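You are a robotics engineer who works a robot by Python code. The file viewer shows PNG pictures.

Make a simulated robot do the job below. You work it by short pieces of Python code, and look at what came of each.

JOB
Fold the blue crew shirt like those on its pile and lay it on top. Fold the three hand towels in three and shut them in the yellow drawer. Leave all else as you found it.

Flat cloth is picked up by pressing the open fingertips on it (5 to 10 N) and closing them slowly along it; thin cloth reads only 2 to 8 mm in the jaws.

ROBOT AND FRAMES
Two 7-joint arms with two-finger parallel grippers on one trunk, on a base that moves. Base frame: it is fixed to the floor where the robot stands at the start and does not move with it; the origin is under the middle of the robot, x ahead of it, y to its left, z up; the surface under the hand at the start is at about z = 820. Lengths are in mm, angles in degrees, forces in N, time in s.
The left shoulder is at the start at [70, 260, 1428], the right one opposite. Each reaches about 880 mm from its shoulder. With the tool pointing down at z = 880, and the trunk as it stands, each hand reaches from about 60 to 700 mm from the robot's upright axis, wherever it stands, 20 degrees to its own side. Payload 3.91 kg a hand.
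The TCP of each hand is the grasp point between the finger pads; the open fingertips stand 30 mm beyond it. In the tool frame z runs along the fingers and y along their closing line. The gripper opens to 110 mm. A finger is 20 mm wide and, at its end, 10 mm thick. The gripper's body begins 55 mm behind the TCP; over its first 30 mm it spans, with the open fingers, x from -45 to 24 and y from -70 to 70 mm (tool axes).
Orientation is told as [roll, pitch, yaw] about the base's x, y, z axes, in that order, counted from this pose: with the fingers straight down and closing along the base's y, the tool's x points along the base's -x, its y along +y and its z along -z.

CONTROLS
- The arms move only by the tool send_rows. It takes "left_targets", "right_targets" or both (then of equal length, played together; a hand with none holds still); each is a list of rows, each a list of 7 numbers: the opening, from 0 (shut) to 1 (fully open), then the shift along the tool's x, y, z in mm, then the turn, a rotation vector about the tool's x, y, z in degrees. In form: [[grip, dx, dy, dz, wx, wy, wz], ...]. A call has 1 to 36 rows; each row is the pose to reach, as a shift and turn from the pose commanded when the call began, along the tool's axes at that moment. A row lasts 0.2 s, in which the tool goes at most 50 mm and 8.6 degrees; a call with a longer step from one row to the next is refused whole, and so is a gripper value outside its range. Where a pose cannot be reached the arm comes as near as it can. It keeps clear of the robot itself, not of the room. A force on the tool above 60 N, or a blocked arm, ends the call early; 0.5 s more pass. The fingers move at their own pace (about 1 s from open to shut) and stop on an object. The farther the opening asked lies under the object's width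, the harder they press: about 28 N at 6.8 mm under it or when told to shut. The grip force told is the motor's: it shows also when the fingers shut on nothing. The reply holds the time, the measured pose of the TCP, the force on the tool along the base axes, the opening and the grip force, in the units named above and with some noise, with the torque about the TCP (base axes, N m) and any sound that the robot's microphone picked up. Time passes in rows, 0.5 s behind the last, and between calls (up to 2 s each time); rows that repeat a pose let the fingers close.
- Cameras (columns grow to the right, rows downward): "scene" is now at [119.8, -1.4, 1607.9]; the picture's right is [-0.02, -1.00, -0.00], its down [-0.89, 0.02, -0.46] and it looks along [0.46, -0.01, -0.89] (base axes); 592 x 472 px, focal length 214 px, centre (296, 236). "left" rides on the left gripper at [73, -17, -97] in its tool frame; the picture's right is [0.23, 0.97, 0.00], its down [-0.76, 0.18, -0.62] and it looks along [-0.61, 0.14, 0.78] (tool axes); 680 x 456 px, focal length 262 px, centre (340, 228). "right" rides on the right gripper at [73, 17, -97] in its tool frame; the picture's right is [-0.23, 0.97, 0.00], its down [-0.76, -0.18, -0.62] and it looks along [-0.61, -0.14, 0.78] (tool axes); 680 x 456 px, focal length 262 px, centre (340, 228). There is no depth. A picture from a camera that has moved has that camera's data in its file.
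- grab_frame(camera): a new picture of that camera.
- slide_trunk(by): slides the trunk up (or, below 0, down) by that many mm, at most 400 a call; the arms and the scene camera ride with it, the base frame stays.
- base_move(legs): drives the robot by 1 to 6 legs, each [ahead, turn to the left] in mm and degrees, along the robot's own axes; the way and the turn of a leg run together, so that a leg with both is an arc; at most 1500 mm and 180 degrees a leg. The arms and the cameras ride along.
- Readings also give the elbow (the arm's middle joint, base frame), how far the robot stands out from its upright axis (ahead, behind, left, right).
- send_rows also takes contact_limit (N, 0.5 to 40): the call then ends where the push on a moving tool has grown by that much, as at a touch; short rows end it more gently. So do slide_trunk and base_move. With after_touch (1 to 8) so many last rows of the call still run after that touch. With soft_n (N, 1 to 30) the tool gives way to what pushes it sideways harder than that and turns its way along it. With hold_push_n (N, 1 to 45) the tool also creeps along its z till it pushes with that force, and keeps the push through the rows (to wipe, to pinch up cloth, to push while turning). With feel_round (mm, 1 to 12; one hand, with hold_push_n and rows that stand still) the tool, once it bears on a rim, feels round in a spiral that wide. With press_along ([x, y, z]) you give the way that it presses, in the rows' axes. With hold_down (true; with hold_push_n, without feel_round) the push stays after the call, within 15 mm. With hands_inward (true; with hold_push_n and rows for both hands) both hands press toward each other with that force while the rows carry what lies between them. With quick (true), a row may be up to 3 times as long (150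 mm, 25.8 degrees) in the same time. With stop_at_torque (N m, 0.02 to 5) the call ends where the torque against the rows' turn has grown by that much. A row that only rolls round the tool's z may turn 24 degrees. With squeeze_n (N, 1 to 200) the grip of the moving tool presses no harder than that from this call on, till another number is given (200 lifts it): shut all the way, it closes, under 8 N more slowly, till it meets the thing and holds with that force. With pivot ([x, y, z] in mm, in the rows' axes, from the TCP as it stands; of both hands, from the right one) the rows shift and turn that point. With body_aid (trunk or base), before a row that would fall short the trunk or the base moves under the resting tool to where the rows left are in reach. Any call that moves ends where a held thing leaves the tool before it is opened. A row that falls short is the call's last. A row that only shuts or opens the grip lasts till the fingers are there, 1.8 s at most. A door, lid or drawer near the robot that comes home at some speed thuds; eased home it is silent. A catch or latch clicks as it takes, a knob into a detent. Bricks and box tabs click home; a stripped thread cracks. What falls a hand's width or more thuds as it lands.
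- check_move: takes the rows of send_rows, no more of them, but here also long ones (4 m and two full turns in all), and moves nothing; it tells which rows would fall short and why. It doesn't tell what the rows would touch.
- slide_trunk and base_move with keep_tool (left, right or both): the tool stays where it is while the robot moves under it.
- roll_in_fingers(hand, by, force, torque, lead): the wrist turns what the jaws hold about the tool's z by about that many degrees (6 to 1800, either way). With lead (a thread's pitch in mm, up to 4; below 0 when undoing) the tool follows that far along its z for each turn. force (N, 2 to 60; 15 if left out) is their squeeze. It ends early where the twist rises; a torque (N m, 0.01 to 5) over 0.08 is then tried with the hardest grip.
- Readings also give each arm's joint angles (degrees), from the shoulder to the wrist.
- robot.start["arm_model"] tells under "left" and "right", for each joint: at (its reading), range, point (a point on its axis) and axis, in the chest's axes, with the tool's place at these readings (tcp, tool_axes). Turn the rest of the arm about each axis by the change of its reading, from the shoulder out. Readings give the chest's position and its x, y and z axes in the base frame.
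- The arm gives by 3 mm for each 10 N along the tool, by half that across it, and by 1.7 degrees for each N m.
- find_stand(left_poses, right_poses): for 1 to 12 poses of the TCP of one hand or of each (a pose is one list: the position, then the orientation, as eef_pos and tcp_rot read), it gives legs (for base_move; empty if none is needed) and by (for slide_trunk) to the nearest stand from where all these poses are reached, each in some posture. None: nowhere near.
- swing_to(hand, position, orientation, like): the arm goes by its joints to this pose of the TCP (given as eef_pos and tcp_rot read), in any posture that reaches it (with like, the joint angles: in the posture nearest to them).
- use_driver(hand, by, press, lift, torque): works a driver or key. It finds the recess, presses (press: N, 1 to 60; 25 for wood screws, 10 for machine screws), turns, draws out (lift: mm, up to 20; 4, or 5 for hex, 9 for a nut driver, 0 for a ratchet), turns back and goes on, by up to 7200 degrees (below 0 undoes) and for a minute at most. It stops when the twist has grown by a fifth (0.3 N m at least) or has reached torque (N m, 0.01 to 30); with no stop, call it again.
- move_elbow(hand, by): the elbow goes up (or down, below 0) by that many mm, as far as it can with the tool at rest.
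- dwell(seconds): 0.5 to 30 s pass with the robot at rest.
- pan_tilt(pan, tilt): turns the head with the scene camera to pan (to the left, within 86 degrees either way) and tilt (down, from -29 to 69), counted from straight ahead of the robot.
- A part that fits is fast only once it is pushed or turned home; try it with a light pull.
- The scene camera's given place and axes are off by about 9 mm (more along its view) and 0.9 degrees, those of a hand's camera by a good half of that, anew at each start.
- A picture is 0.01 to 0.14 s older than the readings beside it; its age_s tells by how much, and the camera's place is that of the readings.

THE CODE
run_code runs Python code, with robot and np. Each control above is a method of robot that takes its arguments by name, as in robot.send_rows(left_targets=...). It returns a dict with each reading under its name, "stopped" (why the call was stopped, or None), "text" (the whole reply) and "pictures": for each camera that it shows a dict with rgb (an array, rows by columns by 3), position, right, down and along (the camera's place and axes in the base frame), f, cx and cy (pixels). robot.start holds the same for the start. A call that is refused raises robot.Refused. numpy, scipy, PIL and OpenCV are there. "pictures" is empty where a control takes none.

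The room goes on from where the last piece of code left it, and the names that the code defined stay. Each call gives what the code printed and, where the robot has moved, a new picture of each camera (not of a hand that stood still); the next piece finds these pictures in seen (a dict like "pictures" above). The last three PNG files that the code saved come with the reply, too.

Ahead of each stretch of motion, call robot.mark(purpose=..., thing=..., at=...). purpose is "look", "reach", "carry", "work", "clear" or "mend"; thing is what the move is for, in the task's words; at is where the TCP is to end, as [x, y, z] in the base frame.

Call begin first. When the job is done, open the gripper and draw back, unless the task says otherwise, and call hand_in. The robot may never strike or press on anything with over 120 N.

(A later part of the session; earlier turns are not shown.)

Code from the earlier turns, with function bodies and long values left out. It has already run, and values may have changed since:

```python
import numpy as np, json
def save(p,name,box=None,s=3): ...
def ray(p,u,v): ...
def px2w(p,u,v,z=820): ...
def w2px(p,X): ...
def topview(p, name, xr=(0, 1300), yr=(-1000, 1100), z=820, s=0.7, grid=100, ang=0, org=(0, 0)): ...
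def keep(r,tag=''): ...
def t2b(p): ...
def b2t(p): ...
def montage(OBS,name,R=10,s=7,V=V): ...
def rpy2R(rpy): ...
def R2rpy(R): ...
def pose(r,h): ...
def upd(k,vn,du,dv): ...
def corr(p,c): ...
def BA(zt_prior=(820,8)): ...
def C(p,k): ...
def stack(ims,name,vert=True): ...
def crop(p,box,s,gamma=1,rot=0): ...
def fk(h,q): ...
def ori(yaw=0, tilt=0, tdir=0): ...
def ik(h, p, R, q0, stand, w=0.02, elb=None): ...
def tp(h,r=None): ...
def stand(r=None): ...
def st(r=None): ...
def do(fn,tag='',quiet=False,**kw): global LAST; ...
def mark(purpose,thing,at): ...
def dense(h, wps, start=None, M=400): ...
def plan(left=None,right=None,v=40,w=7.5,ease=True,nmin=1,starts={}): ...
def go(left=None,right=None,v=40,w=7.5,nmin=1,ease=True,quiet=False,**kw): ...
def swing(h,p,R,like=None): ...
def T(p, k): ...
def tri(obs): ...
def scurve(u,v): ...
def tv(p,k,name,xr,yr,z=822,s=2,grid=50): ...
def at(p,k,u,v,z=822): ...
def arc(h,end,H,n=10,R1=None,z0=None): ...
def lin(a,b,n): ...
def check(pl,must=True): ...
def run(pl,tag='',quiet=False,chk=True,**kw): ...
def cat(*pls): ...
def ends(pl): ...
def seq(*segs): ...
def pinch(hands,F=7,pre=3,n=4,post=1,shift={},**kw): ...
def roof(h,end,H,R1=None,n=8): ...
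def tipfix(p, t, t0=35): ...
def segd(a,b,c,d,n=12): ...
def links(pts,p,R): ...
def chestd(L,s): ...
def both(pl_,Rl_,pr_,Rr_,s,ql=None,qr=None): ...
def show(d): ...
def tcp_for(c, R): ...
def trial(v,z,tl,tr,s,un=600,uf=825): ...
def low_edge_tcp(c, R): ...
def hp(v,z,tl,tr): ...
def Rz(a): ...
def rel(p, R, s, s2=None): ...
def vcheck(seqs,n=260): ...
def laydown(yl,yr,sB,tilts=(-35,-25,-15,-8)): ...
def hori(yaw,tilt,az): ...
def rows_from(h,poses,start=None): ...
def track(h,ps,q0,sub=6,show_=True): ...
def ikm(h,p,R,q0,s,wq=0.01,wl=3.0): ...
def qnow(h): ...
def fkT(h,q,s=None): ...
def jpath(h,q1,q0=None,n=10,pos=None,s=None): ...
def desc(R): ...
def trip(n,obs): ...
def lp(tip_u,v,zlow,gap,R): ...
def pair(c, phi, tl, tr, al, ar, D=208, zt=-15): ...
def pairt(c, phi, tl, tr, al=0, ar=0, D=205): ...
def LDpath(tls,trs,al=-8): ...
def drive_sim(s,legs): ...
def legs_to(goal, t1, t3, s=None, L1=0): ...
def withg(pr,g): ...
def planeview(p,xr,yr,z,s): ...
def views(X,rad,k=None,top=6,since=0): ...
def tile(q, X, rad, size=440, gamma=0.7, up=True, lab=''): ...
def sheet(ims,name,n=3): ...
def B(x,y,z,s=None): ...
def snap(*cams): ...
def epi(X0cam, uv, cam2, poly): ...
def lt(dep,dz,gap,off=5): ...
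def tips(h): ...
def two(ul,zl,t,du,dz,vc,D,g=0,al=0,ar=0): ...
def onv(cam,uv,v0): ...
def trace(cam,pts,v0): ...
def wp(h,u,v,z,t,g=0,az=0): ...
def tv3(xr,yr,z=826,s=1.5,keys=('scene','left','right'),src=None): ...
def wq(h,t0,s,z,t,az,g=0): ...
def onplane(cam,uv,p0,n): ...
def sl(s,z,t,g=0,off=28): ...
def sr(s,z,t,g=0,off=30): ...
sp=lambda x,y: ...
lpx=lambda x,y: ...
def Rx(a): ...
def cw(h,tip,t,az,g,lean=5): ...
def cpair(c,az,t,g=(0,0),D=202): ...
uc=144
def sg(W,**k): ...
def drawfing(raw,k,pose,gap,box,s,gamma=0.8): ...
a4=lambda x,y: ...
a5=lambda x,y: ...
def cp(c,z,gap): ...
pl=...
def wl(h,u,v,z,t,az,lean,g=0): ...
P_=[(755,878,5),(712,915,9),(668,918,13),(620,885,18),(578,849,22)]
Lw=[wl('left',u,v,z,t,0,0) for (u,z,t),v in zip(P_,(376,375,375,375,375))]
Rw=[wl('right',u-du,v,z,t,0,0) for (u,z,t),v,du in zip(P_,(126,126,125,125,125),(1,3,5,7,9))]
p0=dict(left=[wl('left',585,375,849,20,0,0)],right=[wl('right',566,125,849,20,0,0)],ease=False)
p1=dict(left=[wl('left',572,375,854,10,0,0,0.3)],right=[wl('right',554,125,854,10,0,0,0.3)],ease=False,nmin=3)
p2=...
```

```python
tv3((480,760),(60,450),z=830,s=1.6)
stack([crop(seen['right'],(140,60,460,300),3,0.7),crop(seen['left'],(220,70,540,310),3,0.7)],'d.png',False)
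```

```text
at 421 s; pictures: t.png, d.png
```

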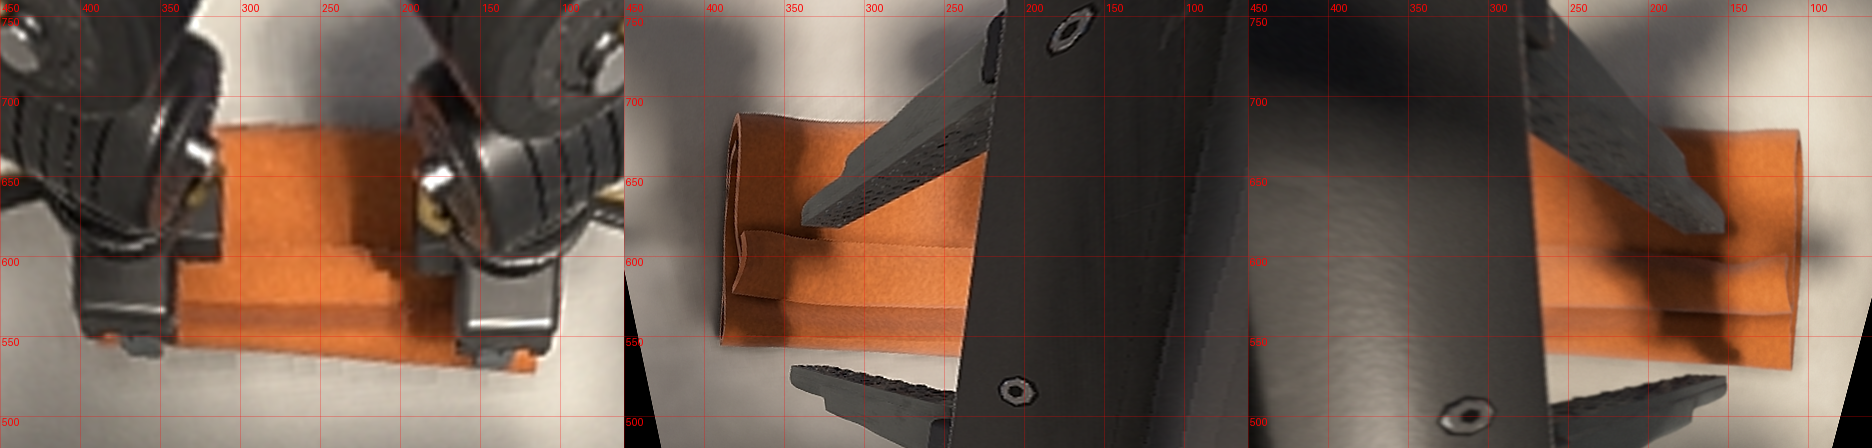

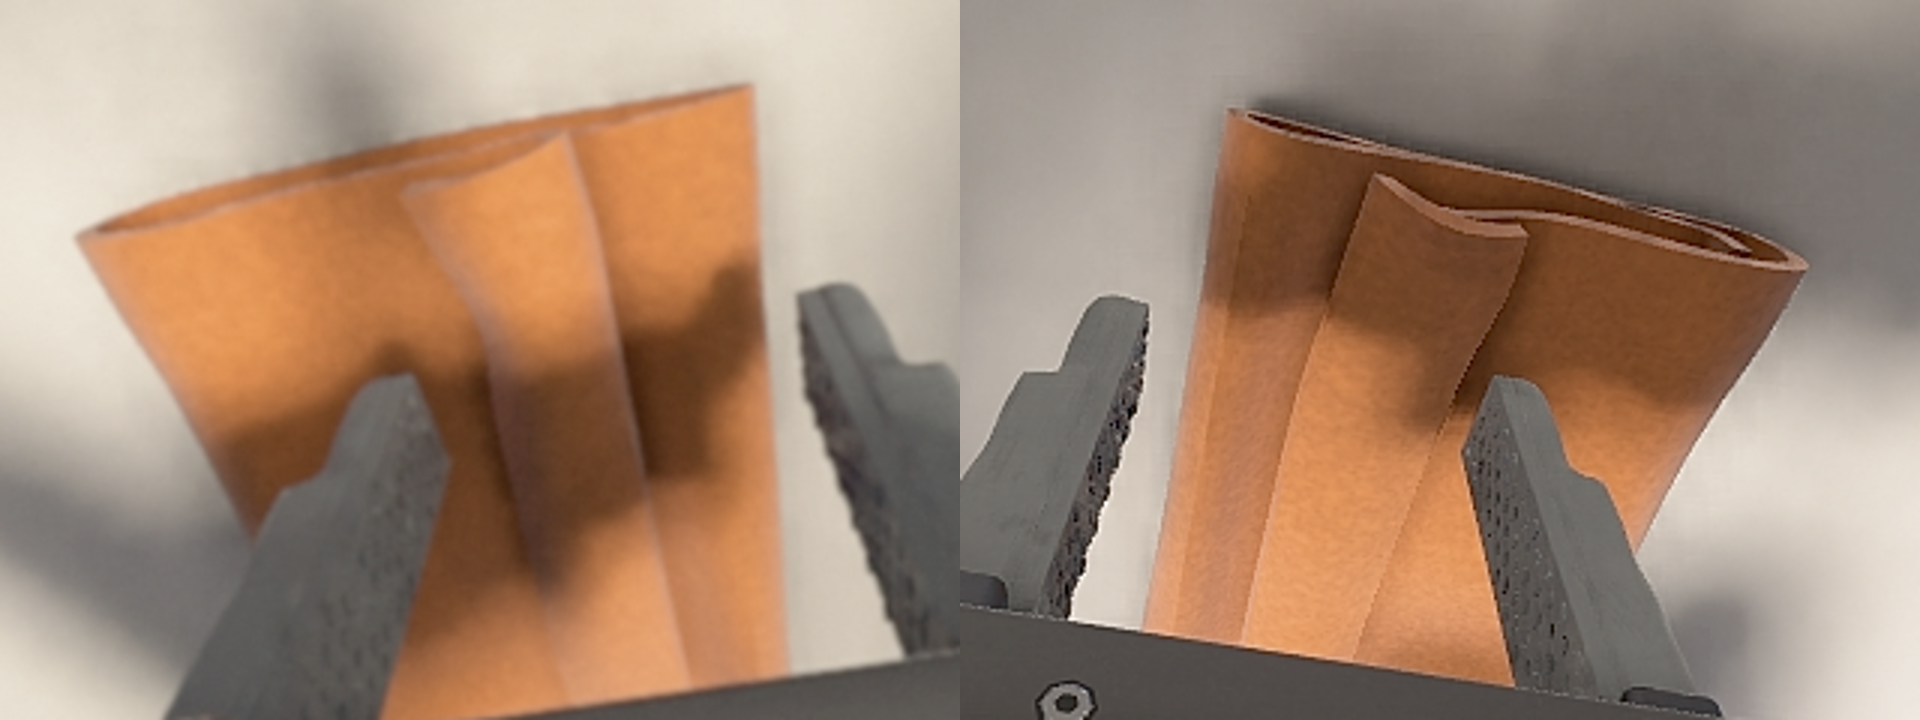

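```python
L,R_=T(seen['left'],'L'),T(seen['right'],'R')
for nm,xy in (('near',(1232,110)),('strip fold',(1378,177)),('strip mid',(1450,215)),('strip edge',(1526,230)),('flap',(1560,212)),('far',(1805,265))):
    uv=(220+(xy[0]-960)/3,70+xy[1]/3); print('L',nm,[px2w(L,*uv,z).round(0).tolist() for z in (828,835,842,849)])
for nm,xy in (('near',(753,87)),('strip fold',(568,132)),('strip edge',(403,192)),('edge in',(487,340)),('edge in2',(495,430)),('far',(77,237))):
    uv=(140+xy[0]/3,60+xy[1]/3); print('R',nm,[px2w(R_,*uv,z).round(0).tolist() for z in (828,835,842,849)])
stack([crop(seen['right'],(250,85,350,210),6,0.8),crop(seen['left'],(340,110,450,235),6,0.7)],'d.png',False)
```

```text
L near [[546.0, 389.0, 828.0], [545.0, 391.0, 835.0], [545.0, 392.0, 842.0], [545.0, 393.0, 849.0]]
L strip fold [[579.0, 381.0, 828.0], [577.0, 383.0, 835.0], [576.0, 384.0, 842.0], [574.0, 386.0, 849.0]]
L strip mid [[597.0, 376.0, 828.0], [595.0, 378.0, 835.0], [593.0, 379.0, 842.0], [590.0, 381.0, 849.0]]
L strip edge [[616.0, 376.0, 828.0], [613.0, 377.0, 835.0], [610.0, 379.0, 842.0], [607.0, 381.0, 849.0]]
L flap [[623.0, 381.0, 828.0], [620.0, 382.0, 835.0], [616.0, 384.0, 842.0], [613.0, 385.0, 849.0]]
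L far [[691.0, 379.0, 828.0], [685.0, 380.0, 835.0], [679.0, 382.0, 842.0], [673.0, 384.0, 849.0]]
R near [[529.0, 112.0, 828.0], [529.0, 111.0, 835.0], [529.0, 110.0, 842.0], [529.0, 109.0, 849.0]]
R strip fold [[565.0, 111.0, 828.0], [563.0, 110.0, 835.0], [562.0, 109.0, 842.0], [561.0, 109.0, 849.0]]
R strip edge [[602.0, 114.0, 828.0], [599.0, 113.0, 835.0], [596.0, 112.0, 842.0], [593.0, 111.0, 849.0]]
R edge in [[595.0, 149.0, 828.0], [592.0, 147.0, 835.0], [590.0, 144.0, 842.0], [587.0, 142.0, 849.0]]
R edge in2 [[600.0, 172.0, 828.0], [598.0, 169.0, 835.0], [595.0, 165.0, 842.0], [592.0, 162.0, 849.0]]
R far [[680.0, 107.0, 828.0], [674.0, 106.0, 835.0], [668.0, 105.0, 842.0], [662.0, 105.0, 849.0]]
at 421 s; pictures: d.png
```

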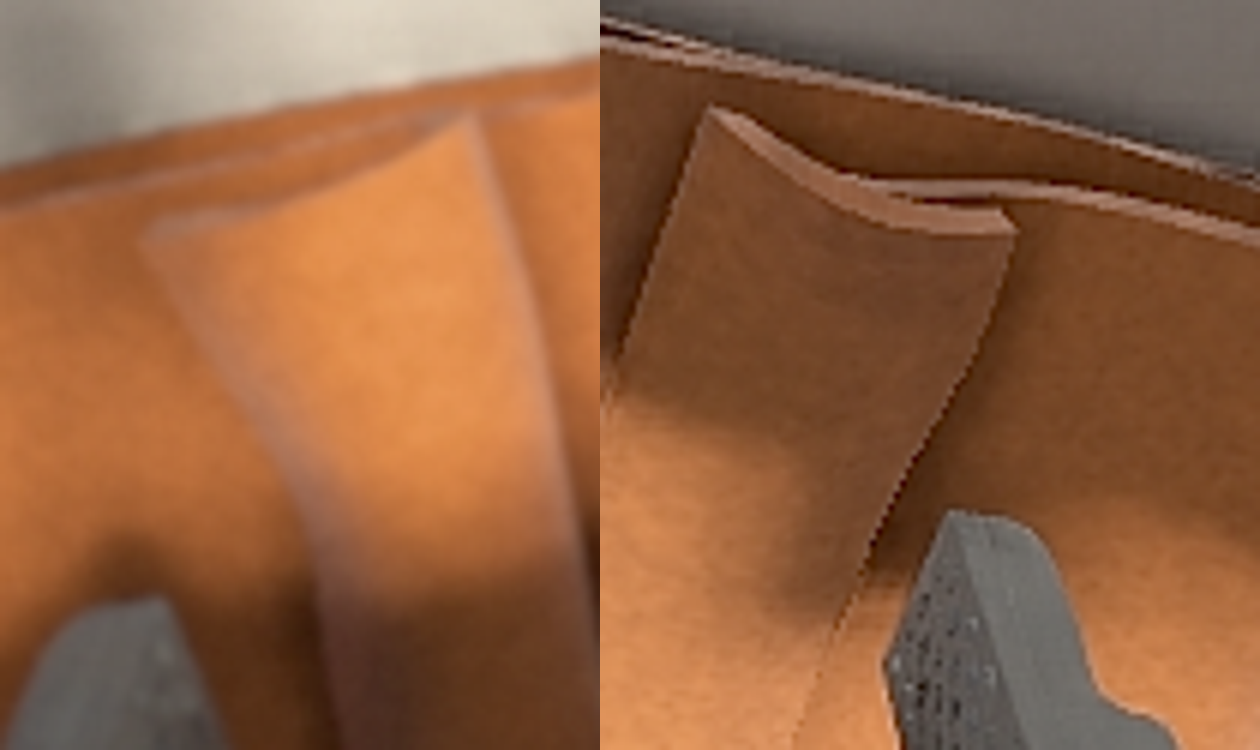

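```python
def ff(h,u,v,z,t,gap=66,az=-2):
    # pose that puts the inner tip edge of the far finger at (u,v,z)
    sg=1 if h=='left' else -1
    R=Rz(az)@ori(-90*sg,t,0); y=R[:,1]*np.sign(R[:,1]@(Rz(az)@[1,0,0]))
    return (np.array([u,v,z],float)-y*gap/2-R[:,2]*30,R,gap/110)
def turnover(el,vl,er,vr,zl=830.5):
    A=[(7,850,-8),(6,zl,-8)]; Bp=[(-3,zl+1.5,-8),(-9,zl+13,-8),(-20,zl+25,-6),(-40,zl+29,-3),(-64,zl+28,0)]
    return (dict(left=[ff('left',el+d,vl,z,t) for d,z,t in A],right=[ff('right',er+d,vr,z,t) for d,z,t in A],v=16),
            dict(left=[ff('left',el+d,vl,z,t) for d,z,t in Bp],right=[ff('right',er+d,vr,z,t) for d,z,t in Bp],v=9,ease=False))
p1,p2=turnover(610,364,599,127)
mark('mend','orange hand towel',p2['left'][-1][0])
r=run(seq(p1,p2))
```

```text
check n=15: every row is in reach
t 424.5 stopped None stand [ 188.5  246.7    0.2 1270.4]
  left [512.3 364.7 888.6] [ -0.   -0.1 -91.7] F [-0.1  0.6  0. ] gap 65.1 gf 0.1 elb [ 636.  534. 1261.] q [91.0, 8.0, -123.0, 130.0, -63.0, -20.0, 116.0]
  right [501.4 128.6 888.6] [-0.1 -0.2 87.8] F [ 0.   0.  -0.4] gap 64.6 gf 0.1 elb [ 637.  -35. 1253.] q [90.0, 8.0, -122.0, 133.0, -65.0, -22.0, 123.0]
   left joints allow a turn about the tool's z of: [280.0, -50.0] | right joints allow a turn about the tool's z of: [50.0, -290.0] | stops so far: 1
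at 425 s; pictures: scene, right, left
```

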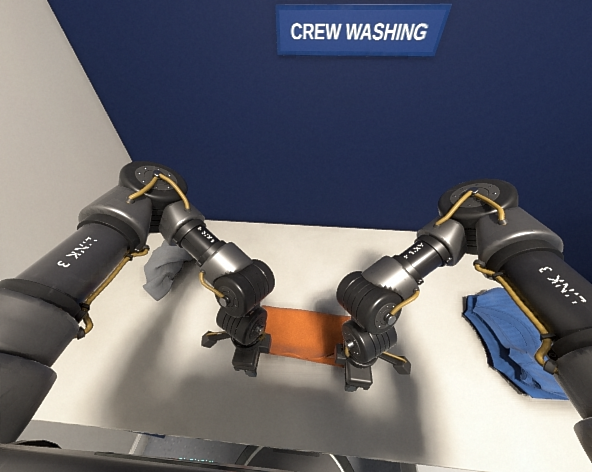

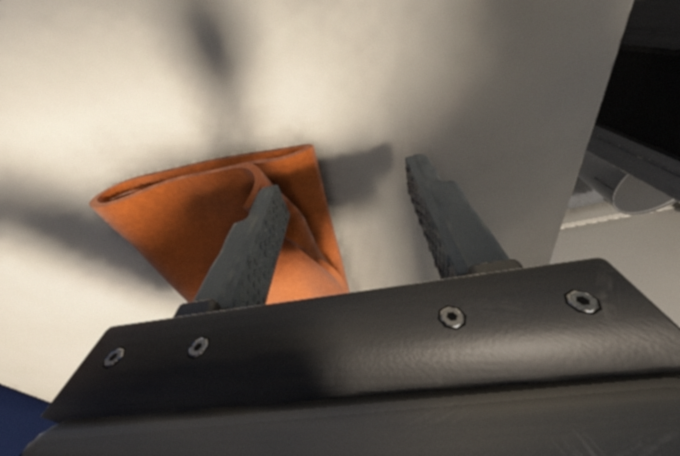

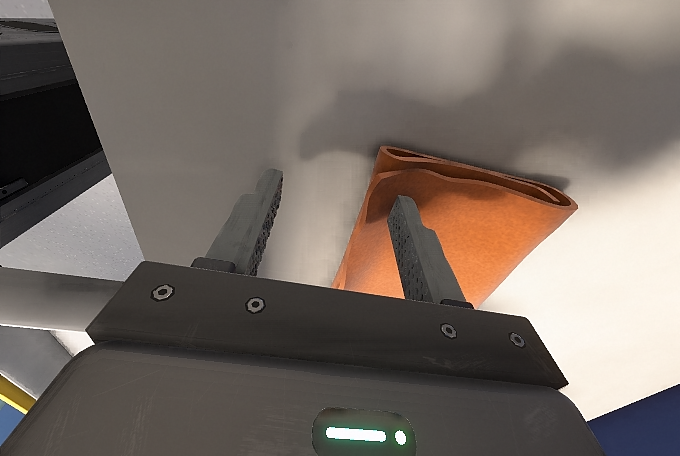

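```python
O7=dict(seen)
tv3((480,760),(60,450),z=832,s=1.6)
stack([crop(seen['right'],(190,130,370,310),5,0.8),crop(seen['scene'],(255,295,365,375),9,0.9)],'d.png',False)
```

```text
at 425 s; pictures: t.png, d.png
```

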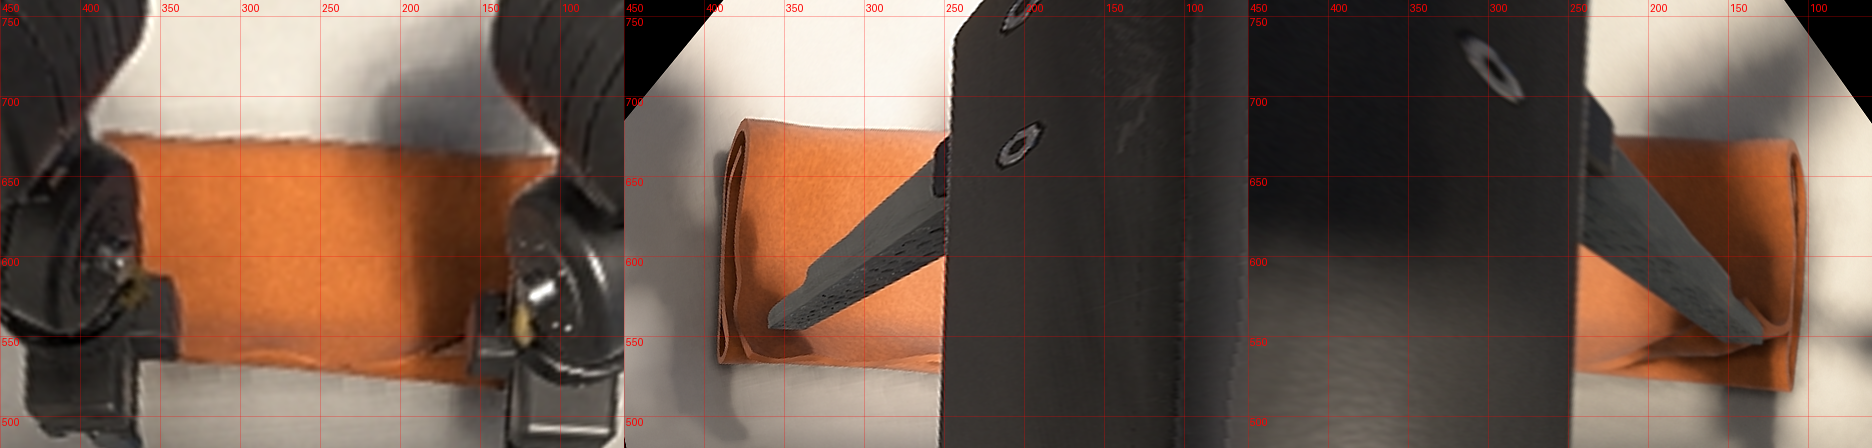

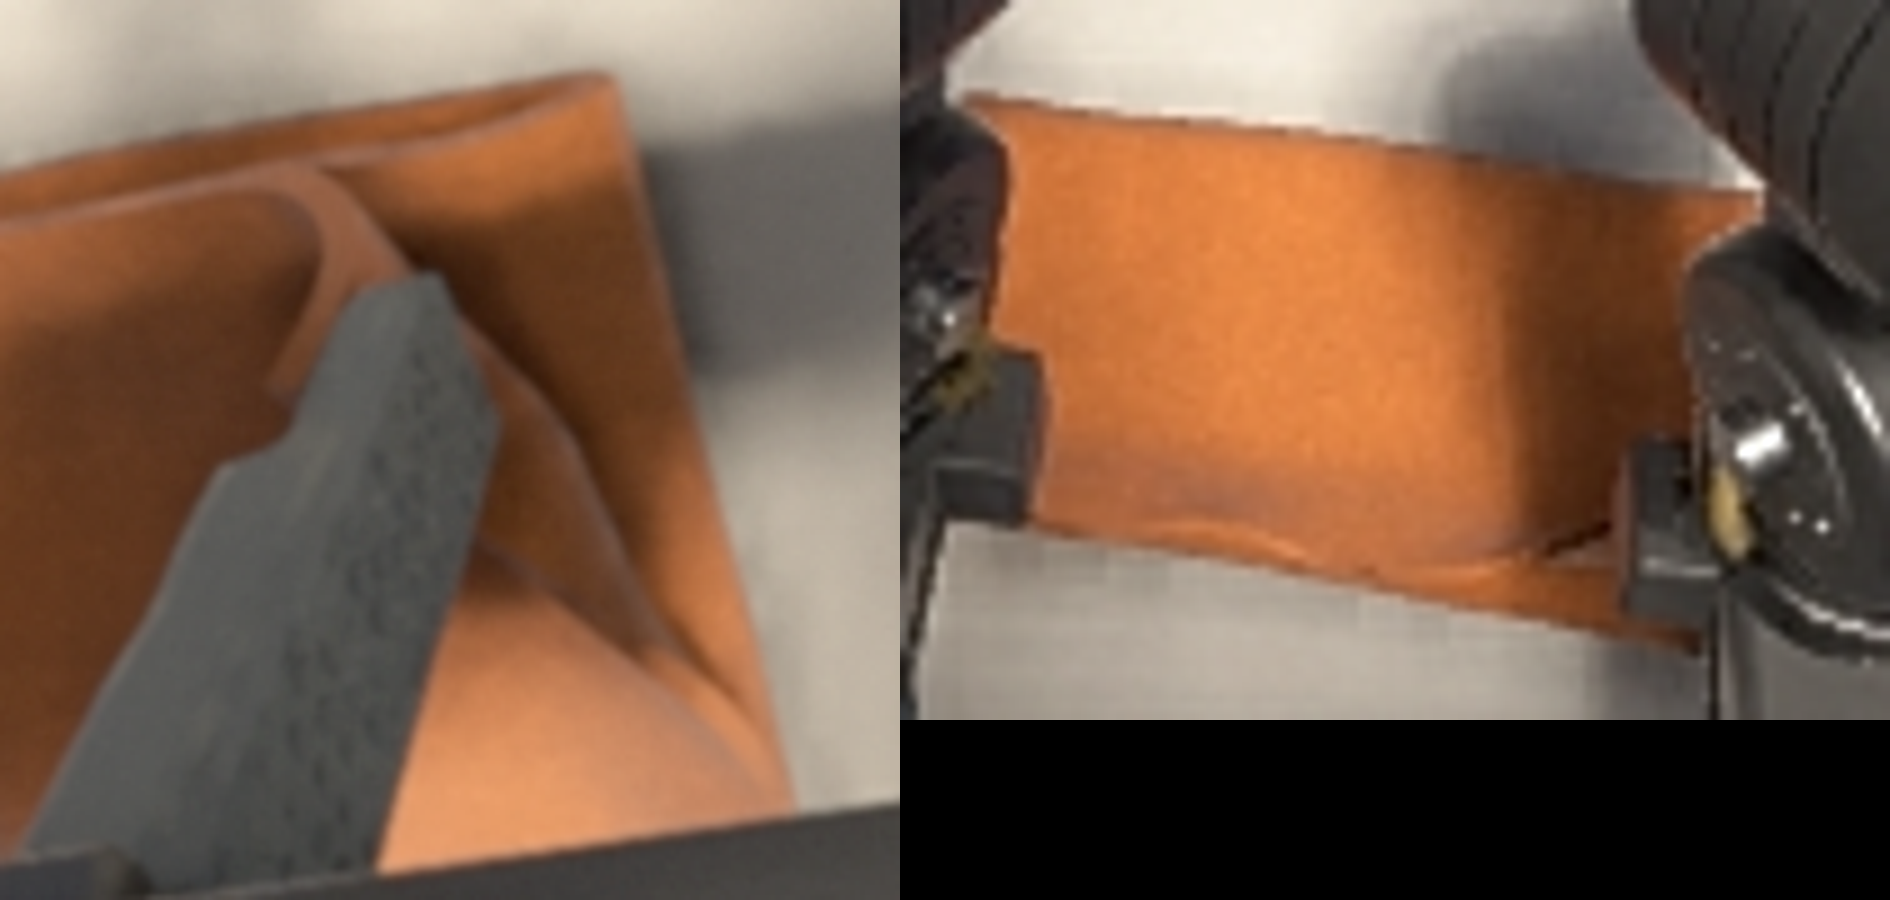

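```python
azT=-3.5; dd=Rz(azT)@[1,0,0]; e=Rz(azT)@[0,-1,0]; cT=np.array([524.5,250,0.])
gl=cT-e*101+dd*27; gr=cT+e*101+dd*27
mark('reach','orange hand towel',cw('right',gr+[0,0,880],5,azT,0.6)[0])
r=go(left=[ff('left',546,364,866,0),ff('left',555,358,880,2),cw('left',gl+[0,0,880],5,azT,0.6)],right=[ff('right',515,127,862,-3),ff('right',520,135,888,0),cw('right',gr+[0,0,885],5,azT,0.6)],v=16)
```

```text
check n=8: every row is in reach
t 426.8 stopped None stand [ 188.8  246.6    0.2 1268.9]
  left [555.6 347.1 909.3] [  5.2   5.  -93.6] F [-0.4 -0.1 -0.5] gap 65.1 gf 0.0 elb [ 637.  495. 1295.] q [96.0, 2.0, -122.0, 125.0, -66.0, -15.0, 116.0]
  right [543.1 149.7 914.9] [-4.9  5.1 86.4] F [ 0.   0.  -0.5] gap 64.6 gf 0.1 elb [ 637.    8. 1294.] q [96.0, 1.0, -121.0, 127.0, -68.0, -14.0, 126.0]
   left joints allow a turn about the tool's z of: [290.0, -50.0] | right joints allow a turn about the tool's z of: [40.0, -300.0] | stops so far: 1
at 427 s; pictures: scene, right, left
```

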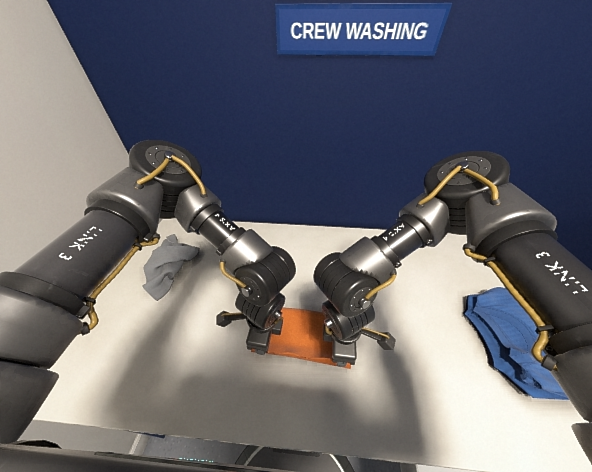

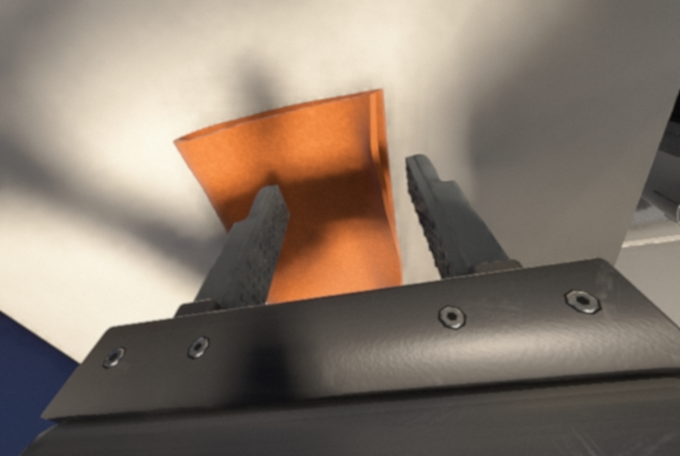

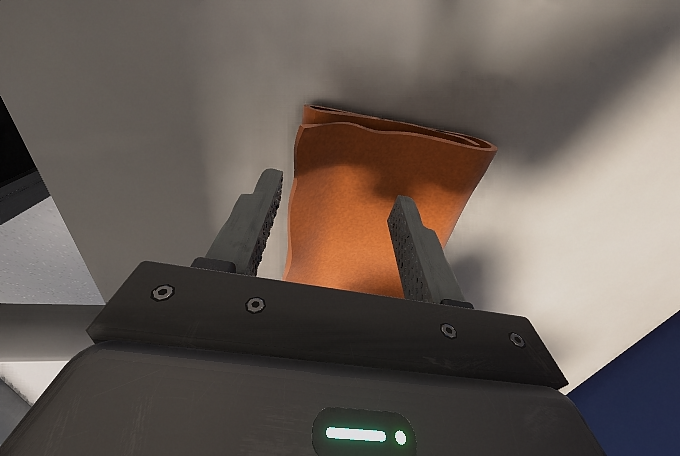

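```python
tv3((470,740),(60,450),z=830,s=1.6)
stack([crop(seen['right'],(160,70,440,300),3.3,0.8),crop(seen['left'],(250,80,530,310),3.3,0.7)],'d.png',False)
```

```text
at 427 s; pictures: t.png, d.png
```

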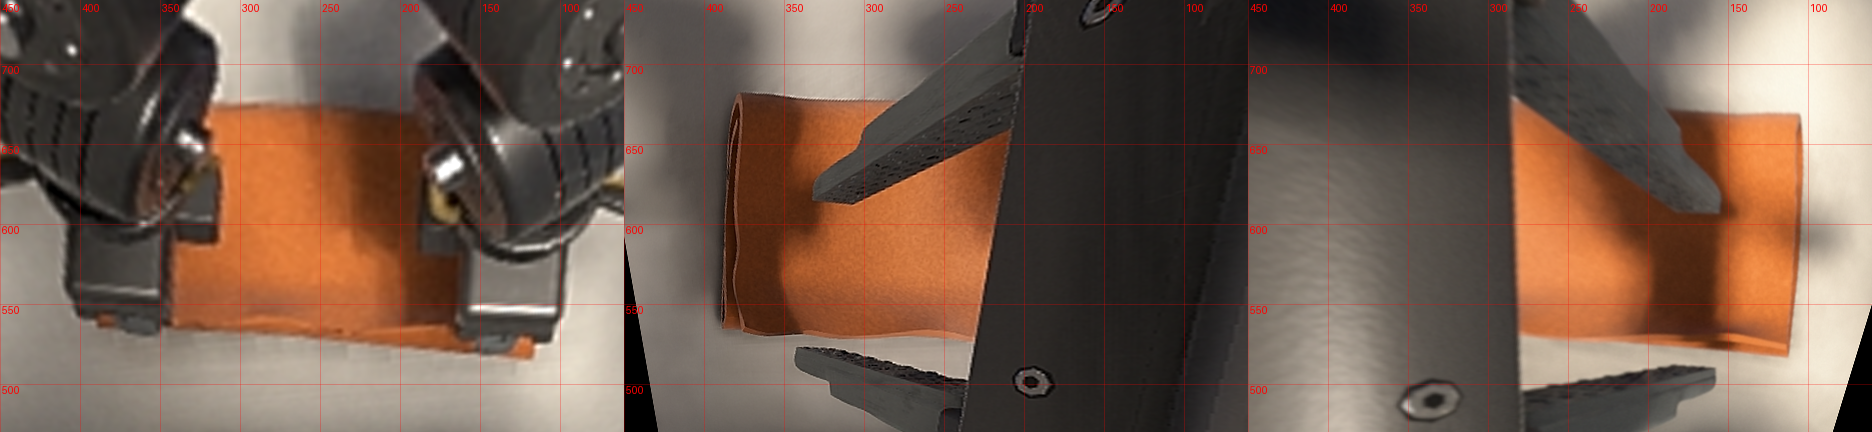

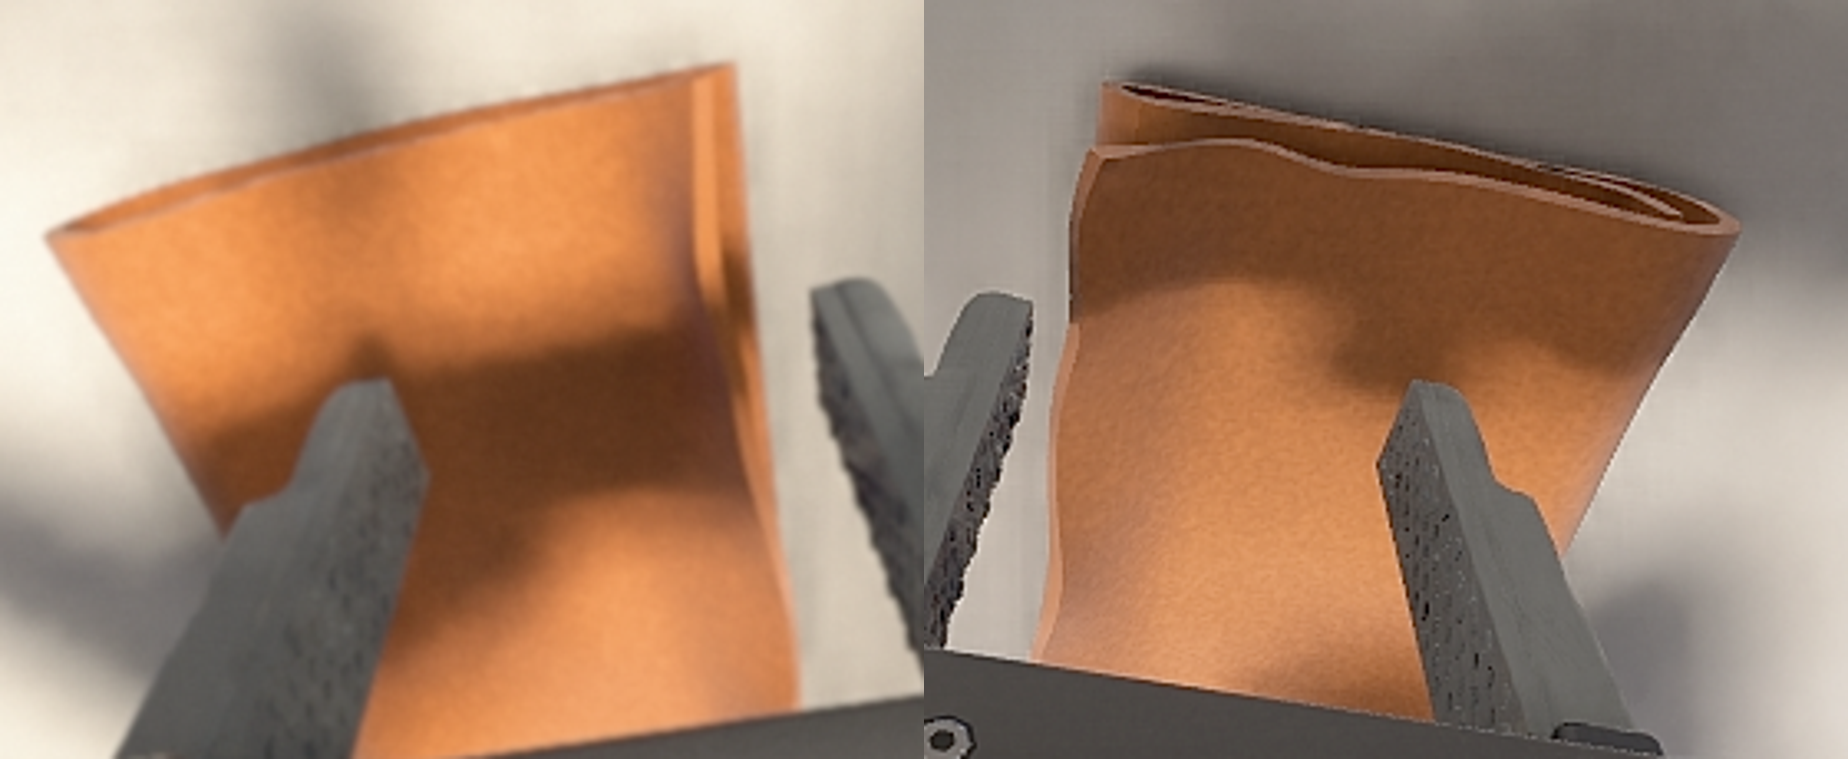

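```python
cT=np.array([525.5,250.5,0.]); gl=cT-e*101+dd*27; gr=cT+e*101+dd*27
mark('reach','orange hand towel',cw('right',gr+[0,0,830],5,azT,0.6)[0])
r=go(left=[cw('left',gl+[0,0,835],5,azT,0.6)],right=[cw('right',gr+[0,0,835],5,azT,0.6)],v=18)
sh=tuple(dd*25)
r=pinch(['left','right'],F=8,pre=4,n=8,post=2,shift={'left':sh,'right':sh},squeeze_n=18)
```

```text
check n=4: every row is in reach
t 428.1 stopped None stand [ 188.6  246.9    0.2 1268.9]
  left [555.5 347.1 864.7] [  5.3   4.9 -93.6] F [-0.  -0.2 -0.5] gap 65.1 gf 0.1 elb [ 637.  494. 1253.] q [90.0, 2.0, -125.0, 120.0, -65.0, -20.0, 112.0]
  right [544.1 151.1 864.3] [-4.9  5.  86.4] F [-0.1 -0.1 -0.4] gap 64.6 gf 0.1 elb [ 638.    9. 1246.] q [89.0, 1.0, -124.0, 121.0, -67.0, -19.0, 122.0]
   left joints allow a turn about the tool's z of: [280.0, -60.0] | right joints allow a turn about the tool's z of: [50.0, -290.0] | stops so far: 1
t 431.4 stopped None stand [ 187.   247.     0.2 1268.9]
  left [579.8 346.1 857.5] [  5.3   4.9 -93.4] F [-0.8  0.1  8.2] gap 18.4 gf 16.0 elb [ 637.  504. 1249.] q [90.0, 3.0, -125.0, 115.0, -64.0, -18.0, 105.0]
  right [569.  149.1 857.6] [-5.1  5.  86.4] F [-1.9  0.9  8.2] gap 18.0 gf 15.8 elb [ 638.   -5. 1243.] q [89.0, 3.0, -124.0, 116.0, -66.0, -18.0, 115.0]
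   left joints allow a turn about the tool's z of: [280.0, -70.0] | right joints allow a turn about the tool's z of: [60.0, -290.0] | stops so far: 1
at 431 s; pictures: scene, right, left
```

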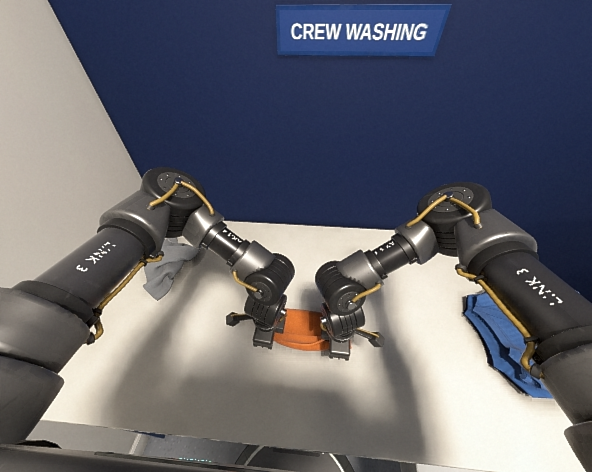

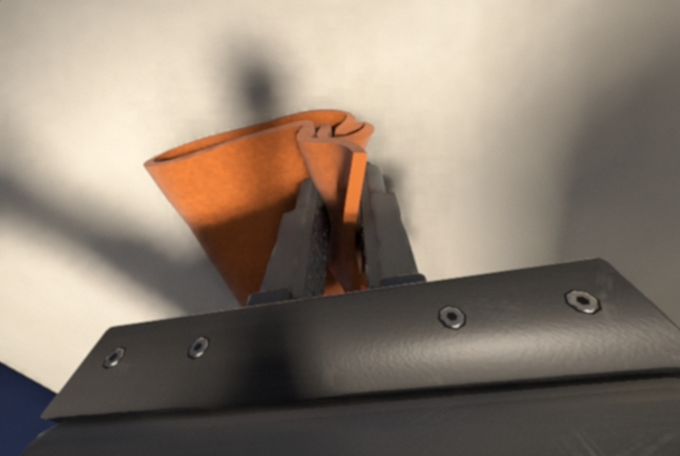

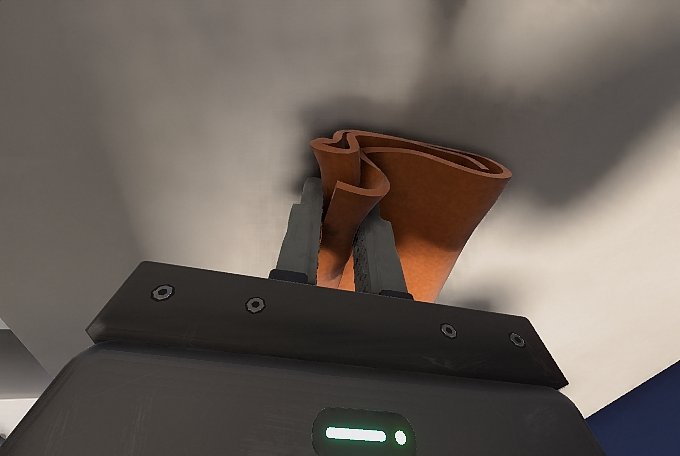

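```python
c0=(tips('left')+tips('right'))/2; D0=np.linalg.norm(tips('left')-tips('right')); print(c0,D0)
W=[cpair(c0+dd*18+[0,0,35],azT,4,D=D0),cpair(c0+dd*40+[0,-12,90],azT+1,4,D=D0),cpair(B(470,-44,955),stand()[2],6,D=D0-1)]
mark('carry','orange hand towel',W[-1][1][0])
r=go(left=[w[0] for w in W],right=[w[1] for w in W],v=25,w=5)
gaps=(r['left_finger_gap'],r['right_finger_gap']); print(gaps)
CP=snap('left','right')
if min(gaps)>9:
    mark('carry','orange hand towel',[45,-223,985])
    r=do('base_move',legs=[[0,-91.5]])
stack([crop(CP[1],(240,60,440,300),3,0.8),crop(CP[0],(240,60,440,300),3,0.7)],'d.png',False)
```

```text
[577.10324894 247.42662408 827.78495328] 202.44793179079707
check n=8: every row is in reach
t 433.4 stopped None stand [ 188.8  246.9    0.2 1268.4]
  left [655.9 302.3 981.8] [  5.7   4.9 -90.1] F [ 0.6 -0.1 -0.5] gap 17.2 gf 15.7 elb [ 628.  491. 1350.] q [104.0, 2.0, -115.0, 106.0, -68.0, 3.0, 102.0]
  right [655.  106.5 981.8] [-6.1  5.2 90.1] F [-0.   0.1 -0.8] gap 15.7 gf 14.8 elb [ 624.  -78. 1353.] q [105.0, 14.0, -118.0, 116.0, -68.0, -2.0, 98.0]
   left joints allow a turn about the tool's z of: [280.0, -70.0] | right joints allow a turn about the tool's z of: [70.0, -270.0] | stops so far: 1
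(17.2, 15.7)
t 438.7 stopped None stand [ 188.8  246.4  -93.3 1268.5]
  left [ 215.2 -223.4  981.1] [  5.7   5.1 176.3] F [-0.4 -0.  -0.2] gap 12.2 gf 15.2 elb [ 403. -207. 1350.] q [104.0, 1.0, -115.0, 106.0, -68.0, 3.0, 102.0]
  right [  19.3 -210.3  981.4] [-6.   4.9 -3.5] F [ 0.3 -0.1 -0.7] gap 13.2 gf 15.8 elb [-165. -167. 1352.] q [105.0, 14.0, -118.0, 116.0, -68.0, -2.0, 98.0]
   stops so far: 1
at 439 s; pictures: scene, right, left, d.png
```

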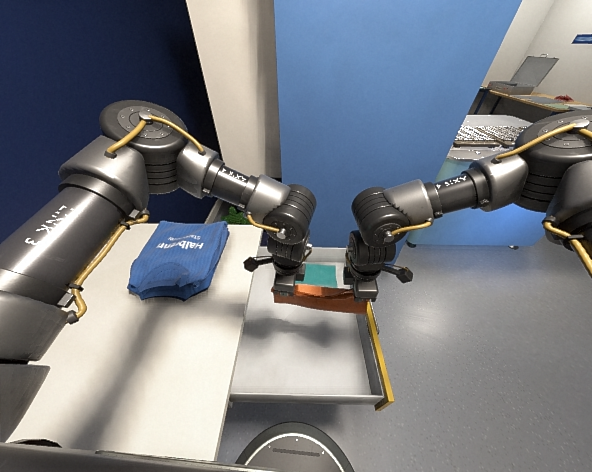

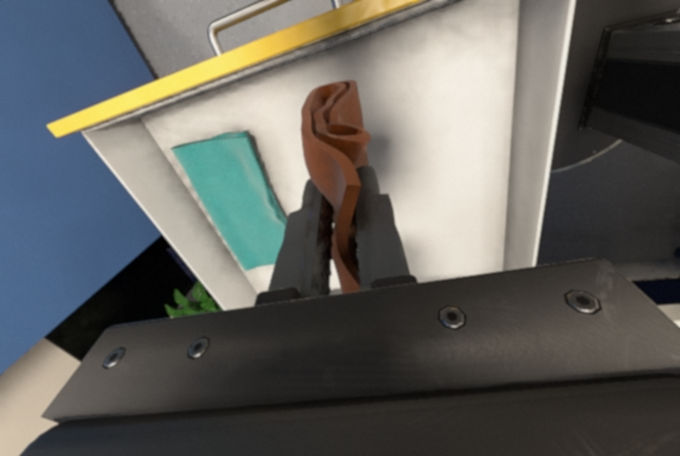

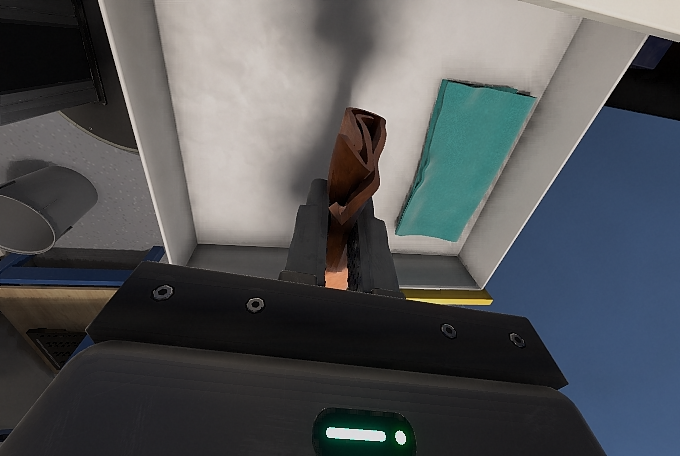

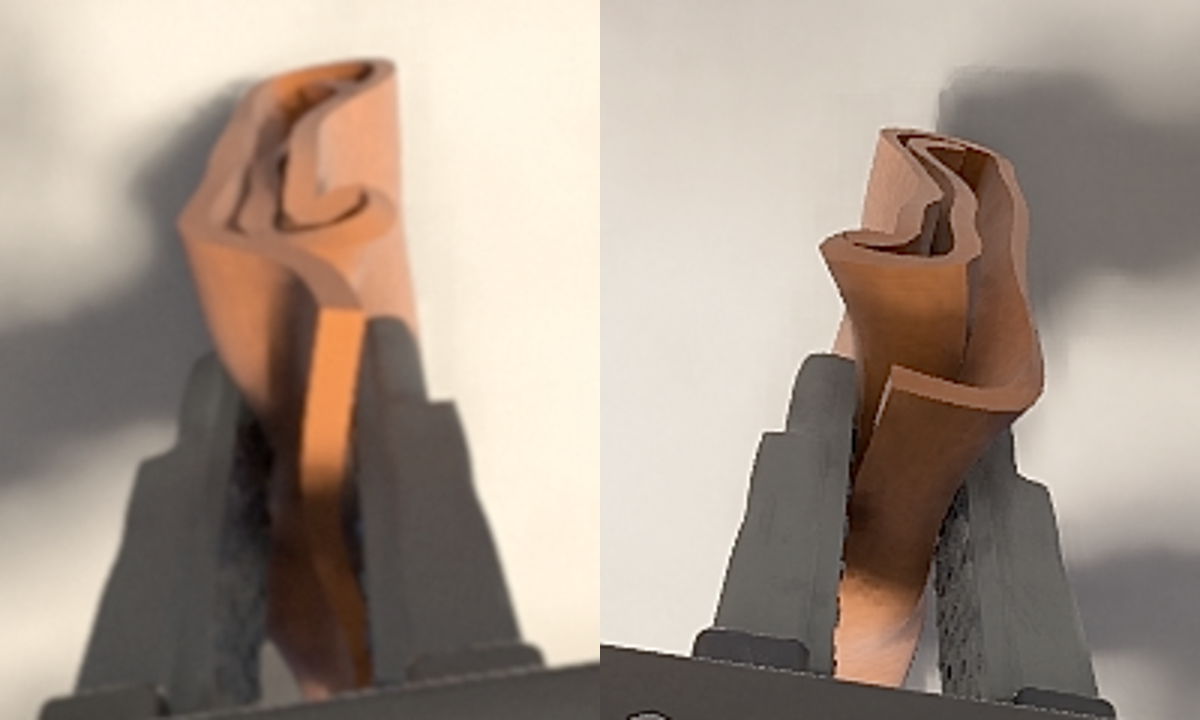

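```python
L,R_=T(seen['left'],'L'),T(seen['right'],'R')
te=[px2w(L,*uv,820) for uv in ((540,5),(676,39))]; tl_=[px2w(L,*uv,681) for uv in ((442,80),(396,233))]; pn=px2w(R_,200,92,788)
print(np.round(te),np.round(tl_),pn.round())
assert 347<te[0][0]<360
D1=D0-2
W=[cpair([uc,-305,905],-90,12,D=D1),cpair([uc,-375,825],-90,20,D=D1),cpair([uc,-385,785],-90,22,D=D1),cpair([uc,-356,755],-90,20,D=D1),cpair([uc,-314,715],-90,13,D=D1),cpair([uc,-284,690],-90,6,D=D1)]
pl=plan(left=[w[0] for w in W],right=[w[1] for w in W],v=30,w=5)
mark('carry','orange hand towel',W[-1][1][0])
r=run(pl)
```

```text
[[ 346. -395.  820.]
 [ 348. -549.  820.]] [[ 278. -399.  681.]
 [  10. -407.  681.]] [ -50. -371.  788.]
Traceback (most recent call last):
  File "code192", line 4, in <module>
    assert 347<te[0][0]<360
           ^^^^^^^^^^^^^^^^
AssertionError
at 439 s; pictures: none, as the robot has not moved
```

```python
uc=140; D1=D0-2
W=[cpair([uc,-305,905],-90,12,D=D1),cpair([uc,-375,825],-90,20,D=D1),cpair([uc,-385,785],-90,22,D=D1),cpair([uc,-356,755],-90,20,D=D1),cpair([uc,-314,715],-90,13,D=D1),cpair([uc,-284,690],-90,6,D=D1)]
pl=plan(left=[w[0] for w in W],right=[w[1] for w in W],v=30,w=5)
mark('carry','orange hand towel',W[-1][1][0])
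r=run(pl)
```

```text
check n=15: every row is in reach
t 442.3 stopped None stand [ 188.6  246.5  -93.3 1268. ]
  left [ 237.4 -281.1  720.2] [  5.9   4.9 179.8] F [-0.6 -0.3 -0.3] gap 10.9 gf 15.8 elb [ 387. -187. 1129.] q [71.0, -2.0, -124.0, 62.0, -55.0, -10.0, 72.0]
  right [  42.3 -280.6  719.4] [-5.9  4.8 -0. ] F [ 0.2 -0.2 -0.2] gap 12.5 gf 15.0 elb [ -94. -161. 1129.] q [71.0, 4.0, -122.0, 64.0, -54.0, -12.0, 62.0]
   left joints allow a turn about the tool's z of: [260.0, -260.0] | right joints allow a turn about the tool's z of: [280.0, -250.0] | stops so far: 1
at 443 s; pictures: scene, right, left
```

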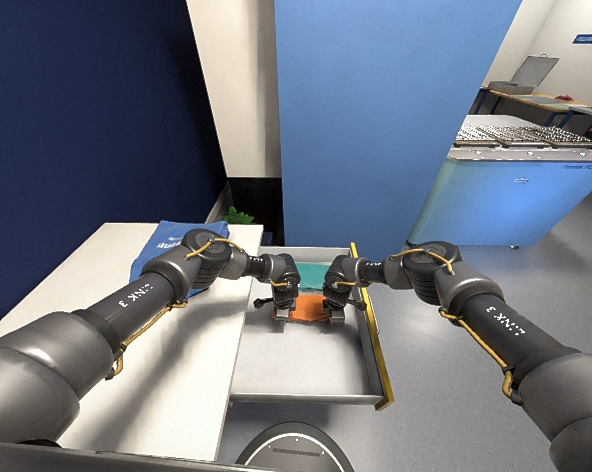

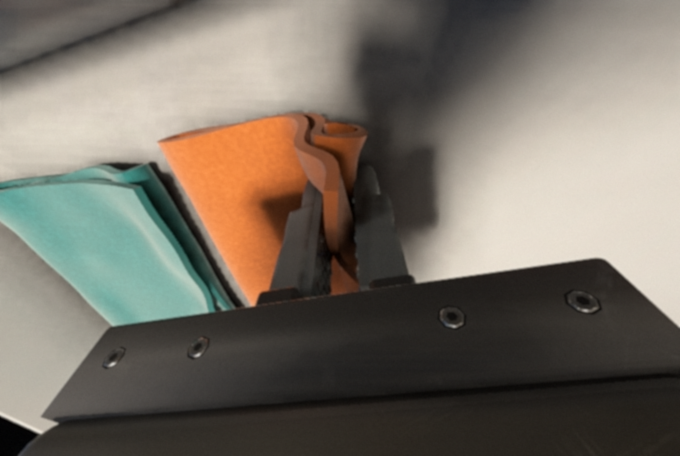

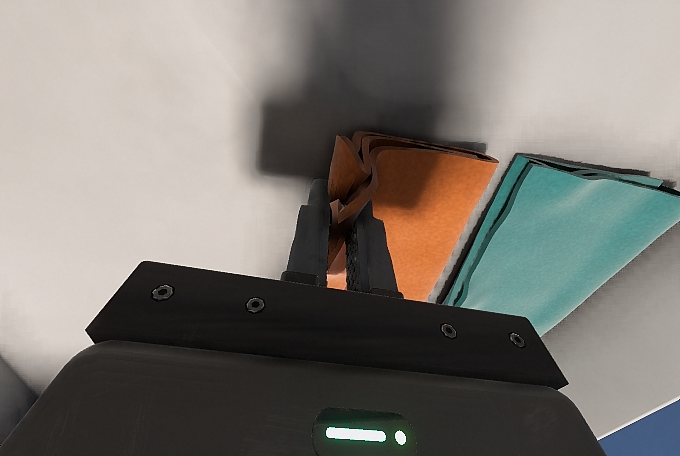

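```python
c0=(tips('left')+tips('right'))/2; v0=c0[1]; print(c0)
p1=sg([cpair([uc,v0+4,685],-90,5,(0.12,0.12),D=D1)],ease=False)
p2=sg([cpair([uc,v0+30,686],-90,3,(0.6,0.6),D=D1)],ease=False,nmin=4)
p3=sg([cpair([uc,v0+42,702],-90,0,(0.6,0.6),D=D1),cpair([uc,v0+90,708],-90,0,(0.6,0.6),D=D1),cpair([uc,v0+110,765],-90,0,(0.6,0.6),D=D1)],v=18)
mark('clear','orange hand towel',p3['right'][-1][0])
r=run(seq(p1,p2,p3))
```

```text
[ 139.89367999 -283.94587023  690.06577409]
check n=14: every row is in reach
t 446.7 stopped None stand [ 188.6  246.4  -93.3 1267.5]
  left [ 237.7 -173.1  794.2] [   0.1    5.  -179.8] F [ 0.1  0.1 -0.3] gap 65.9 gf 0.0 elb [ 421. -203. 1165.] q [76.0, 4.0, -116.0, 94.0, -69.0, -15.0, 95.0]
  right [  42.9 -174.5  794.8] [-0.1  5.3 -0. ] F [ 0.   0.  -0.5] gap 65.8 gf 0.1 elb [-137. -170. 1173.] q [78.0, 10.0, -118.0, 98.0, -67.0, -17.0, 84.0]
   left joints allow a turn about the tool's z of: [280.0, -80.0] | right joints allow a turn about the tool's z of: [90.0, -260.0] | stops so far: 1
at 447 s; pictures: scene, right, left
```

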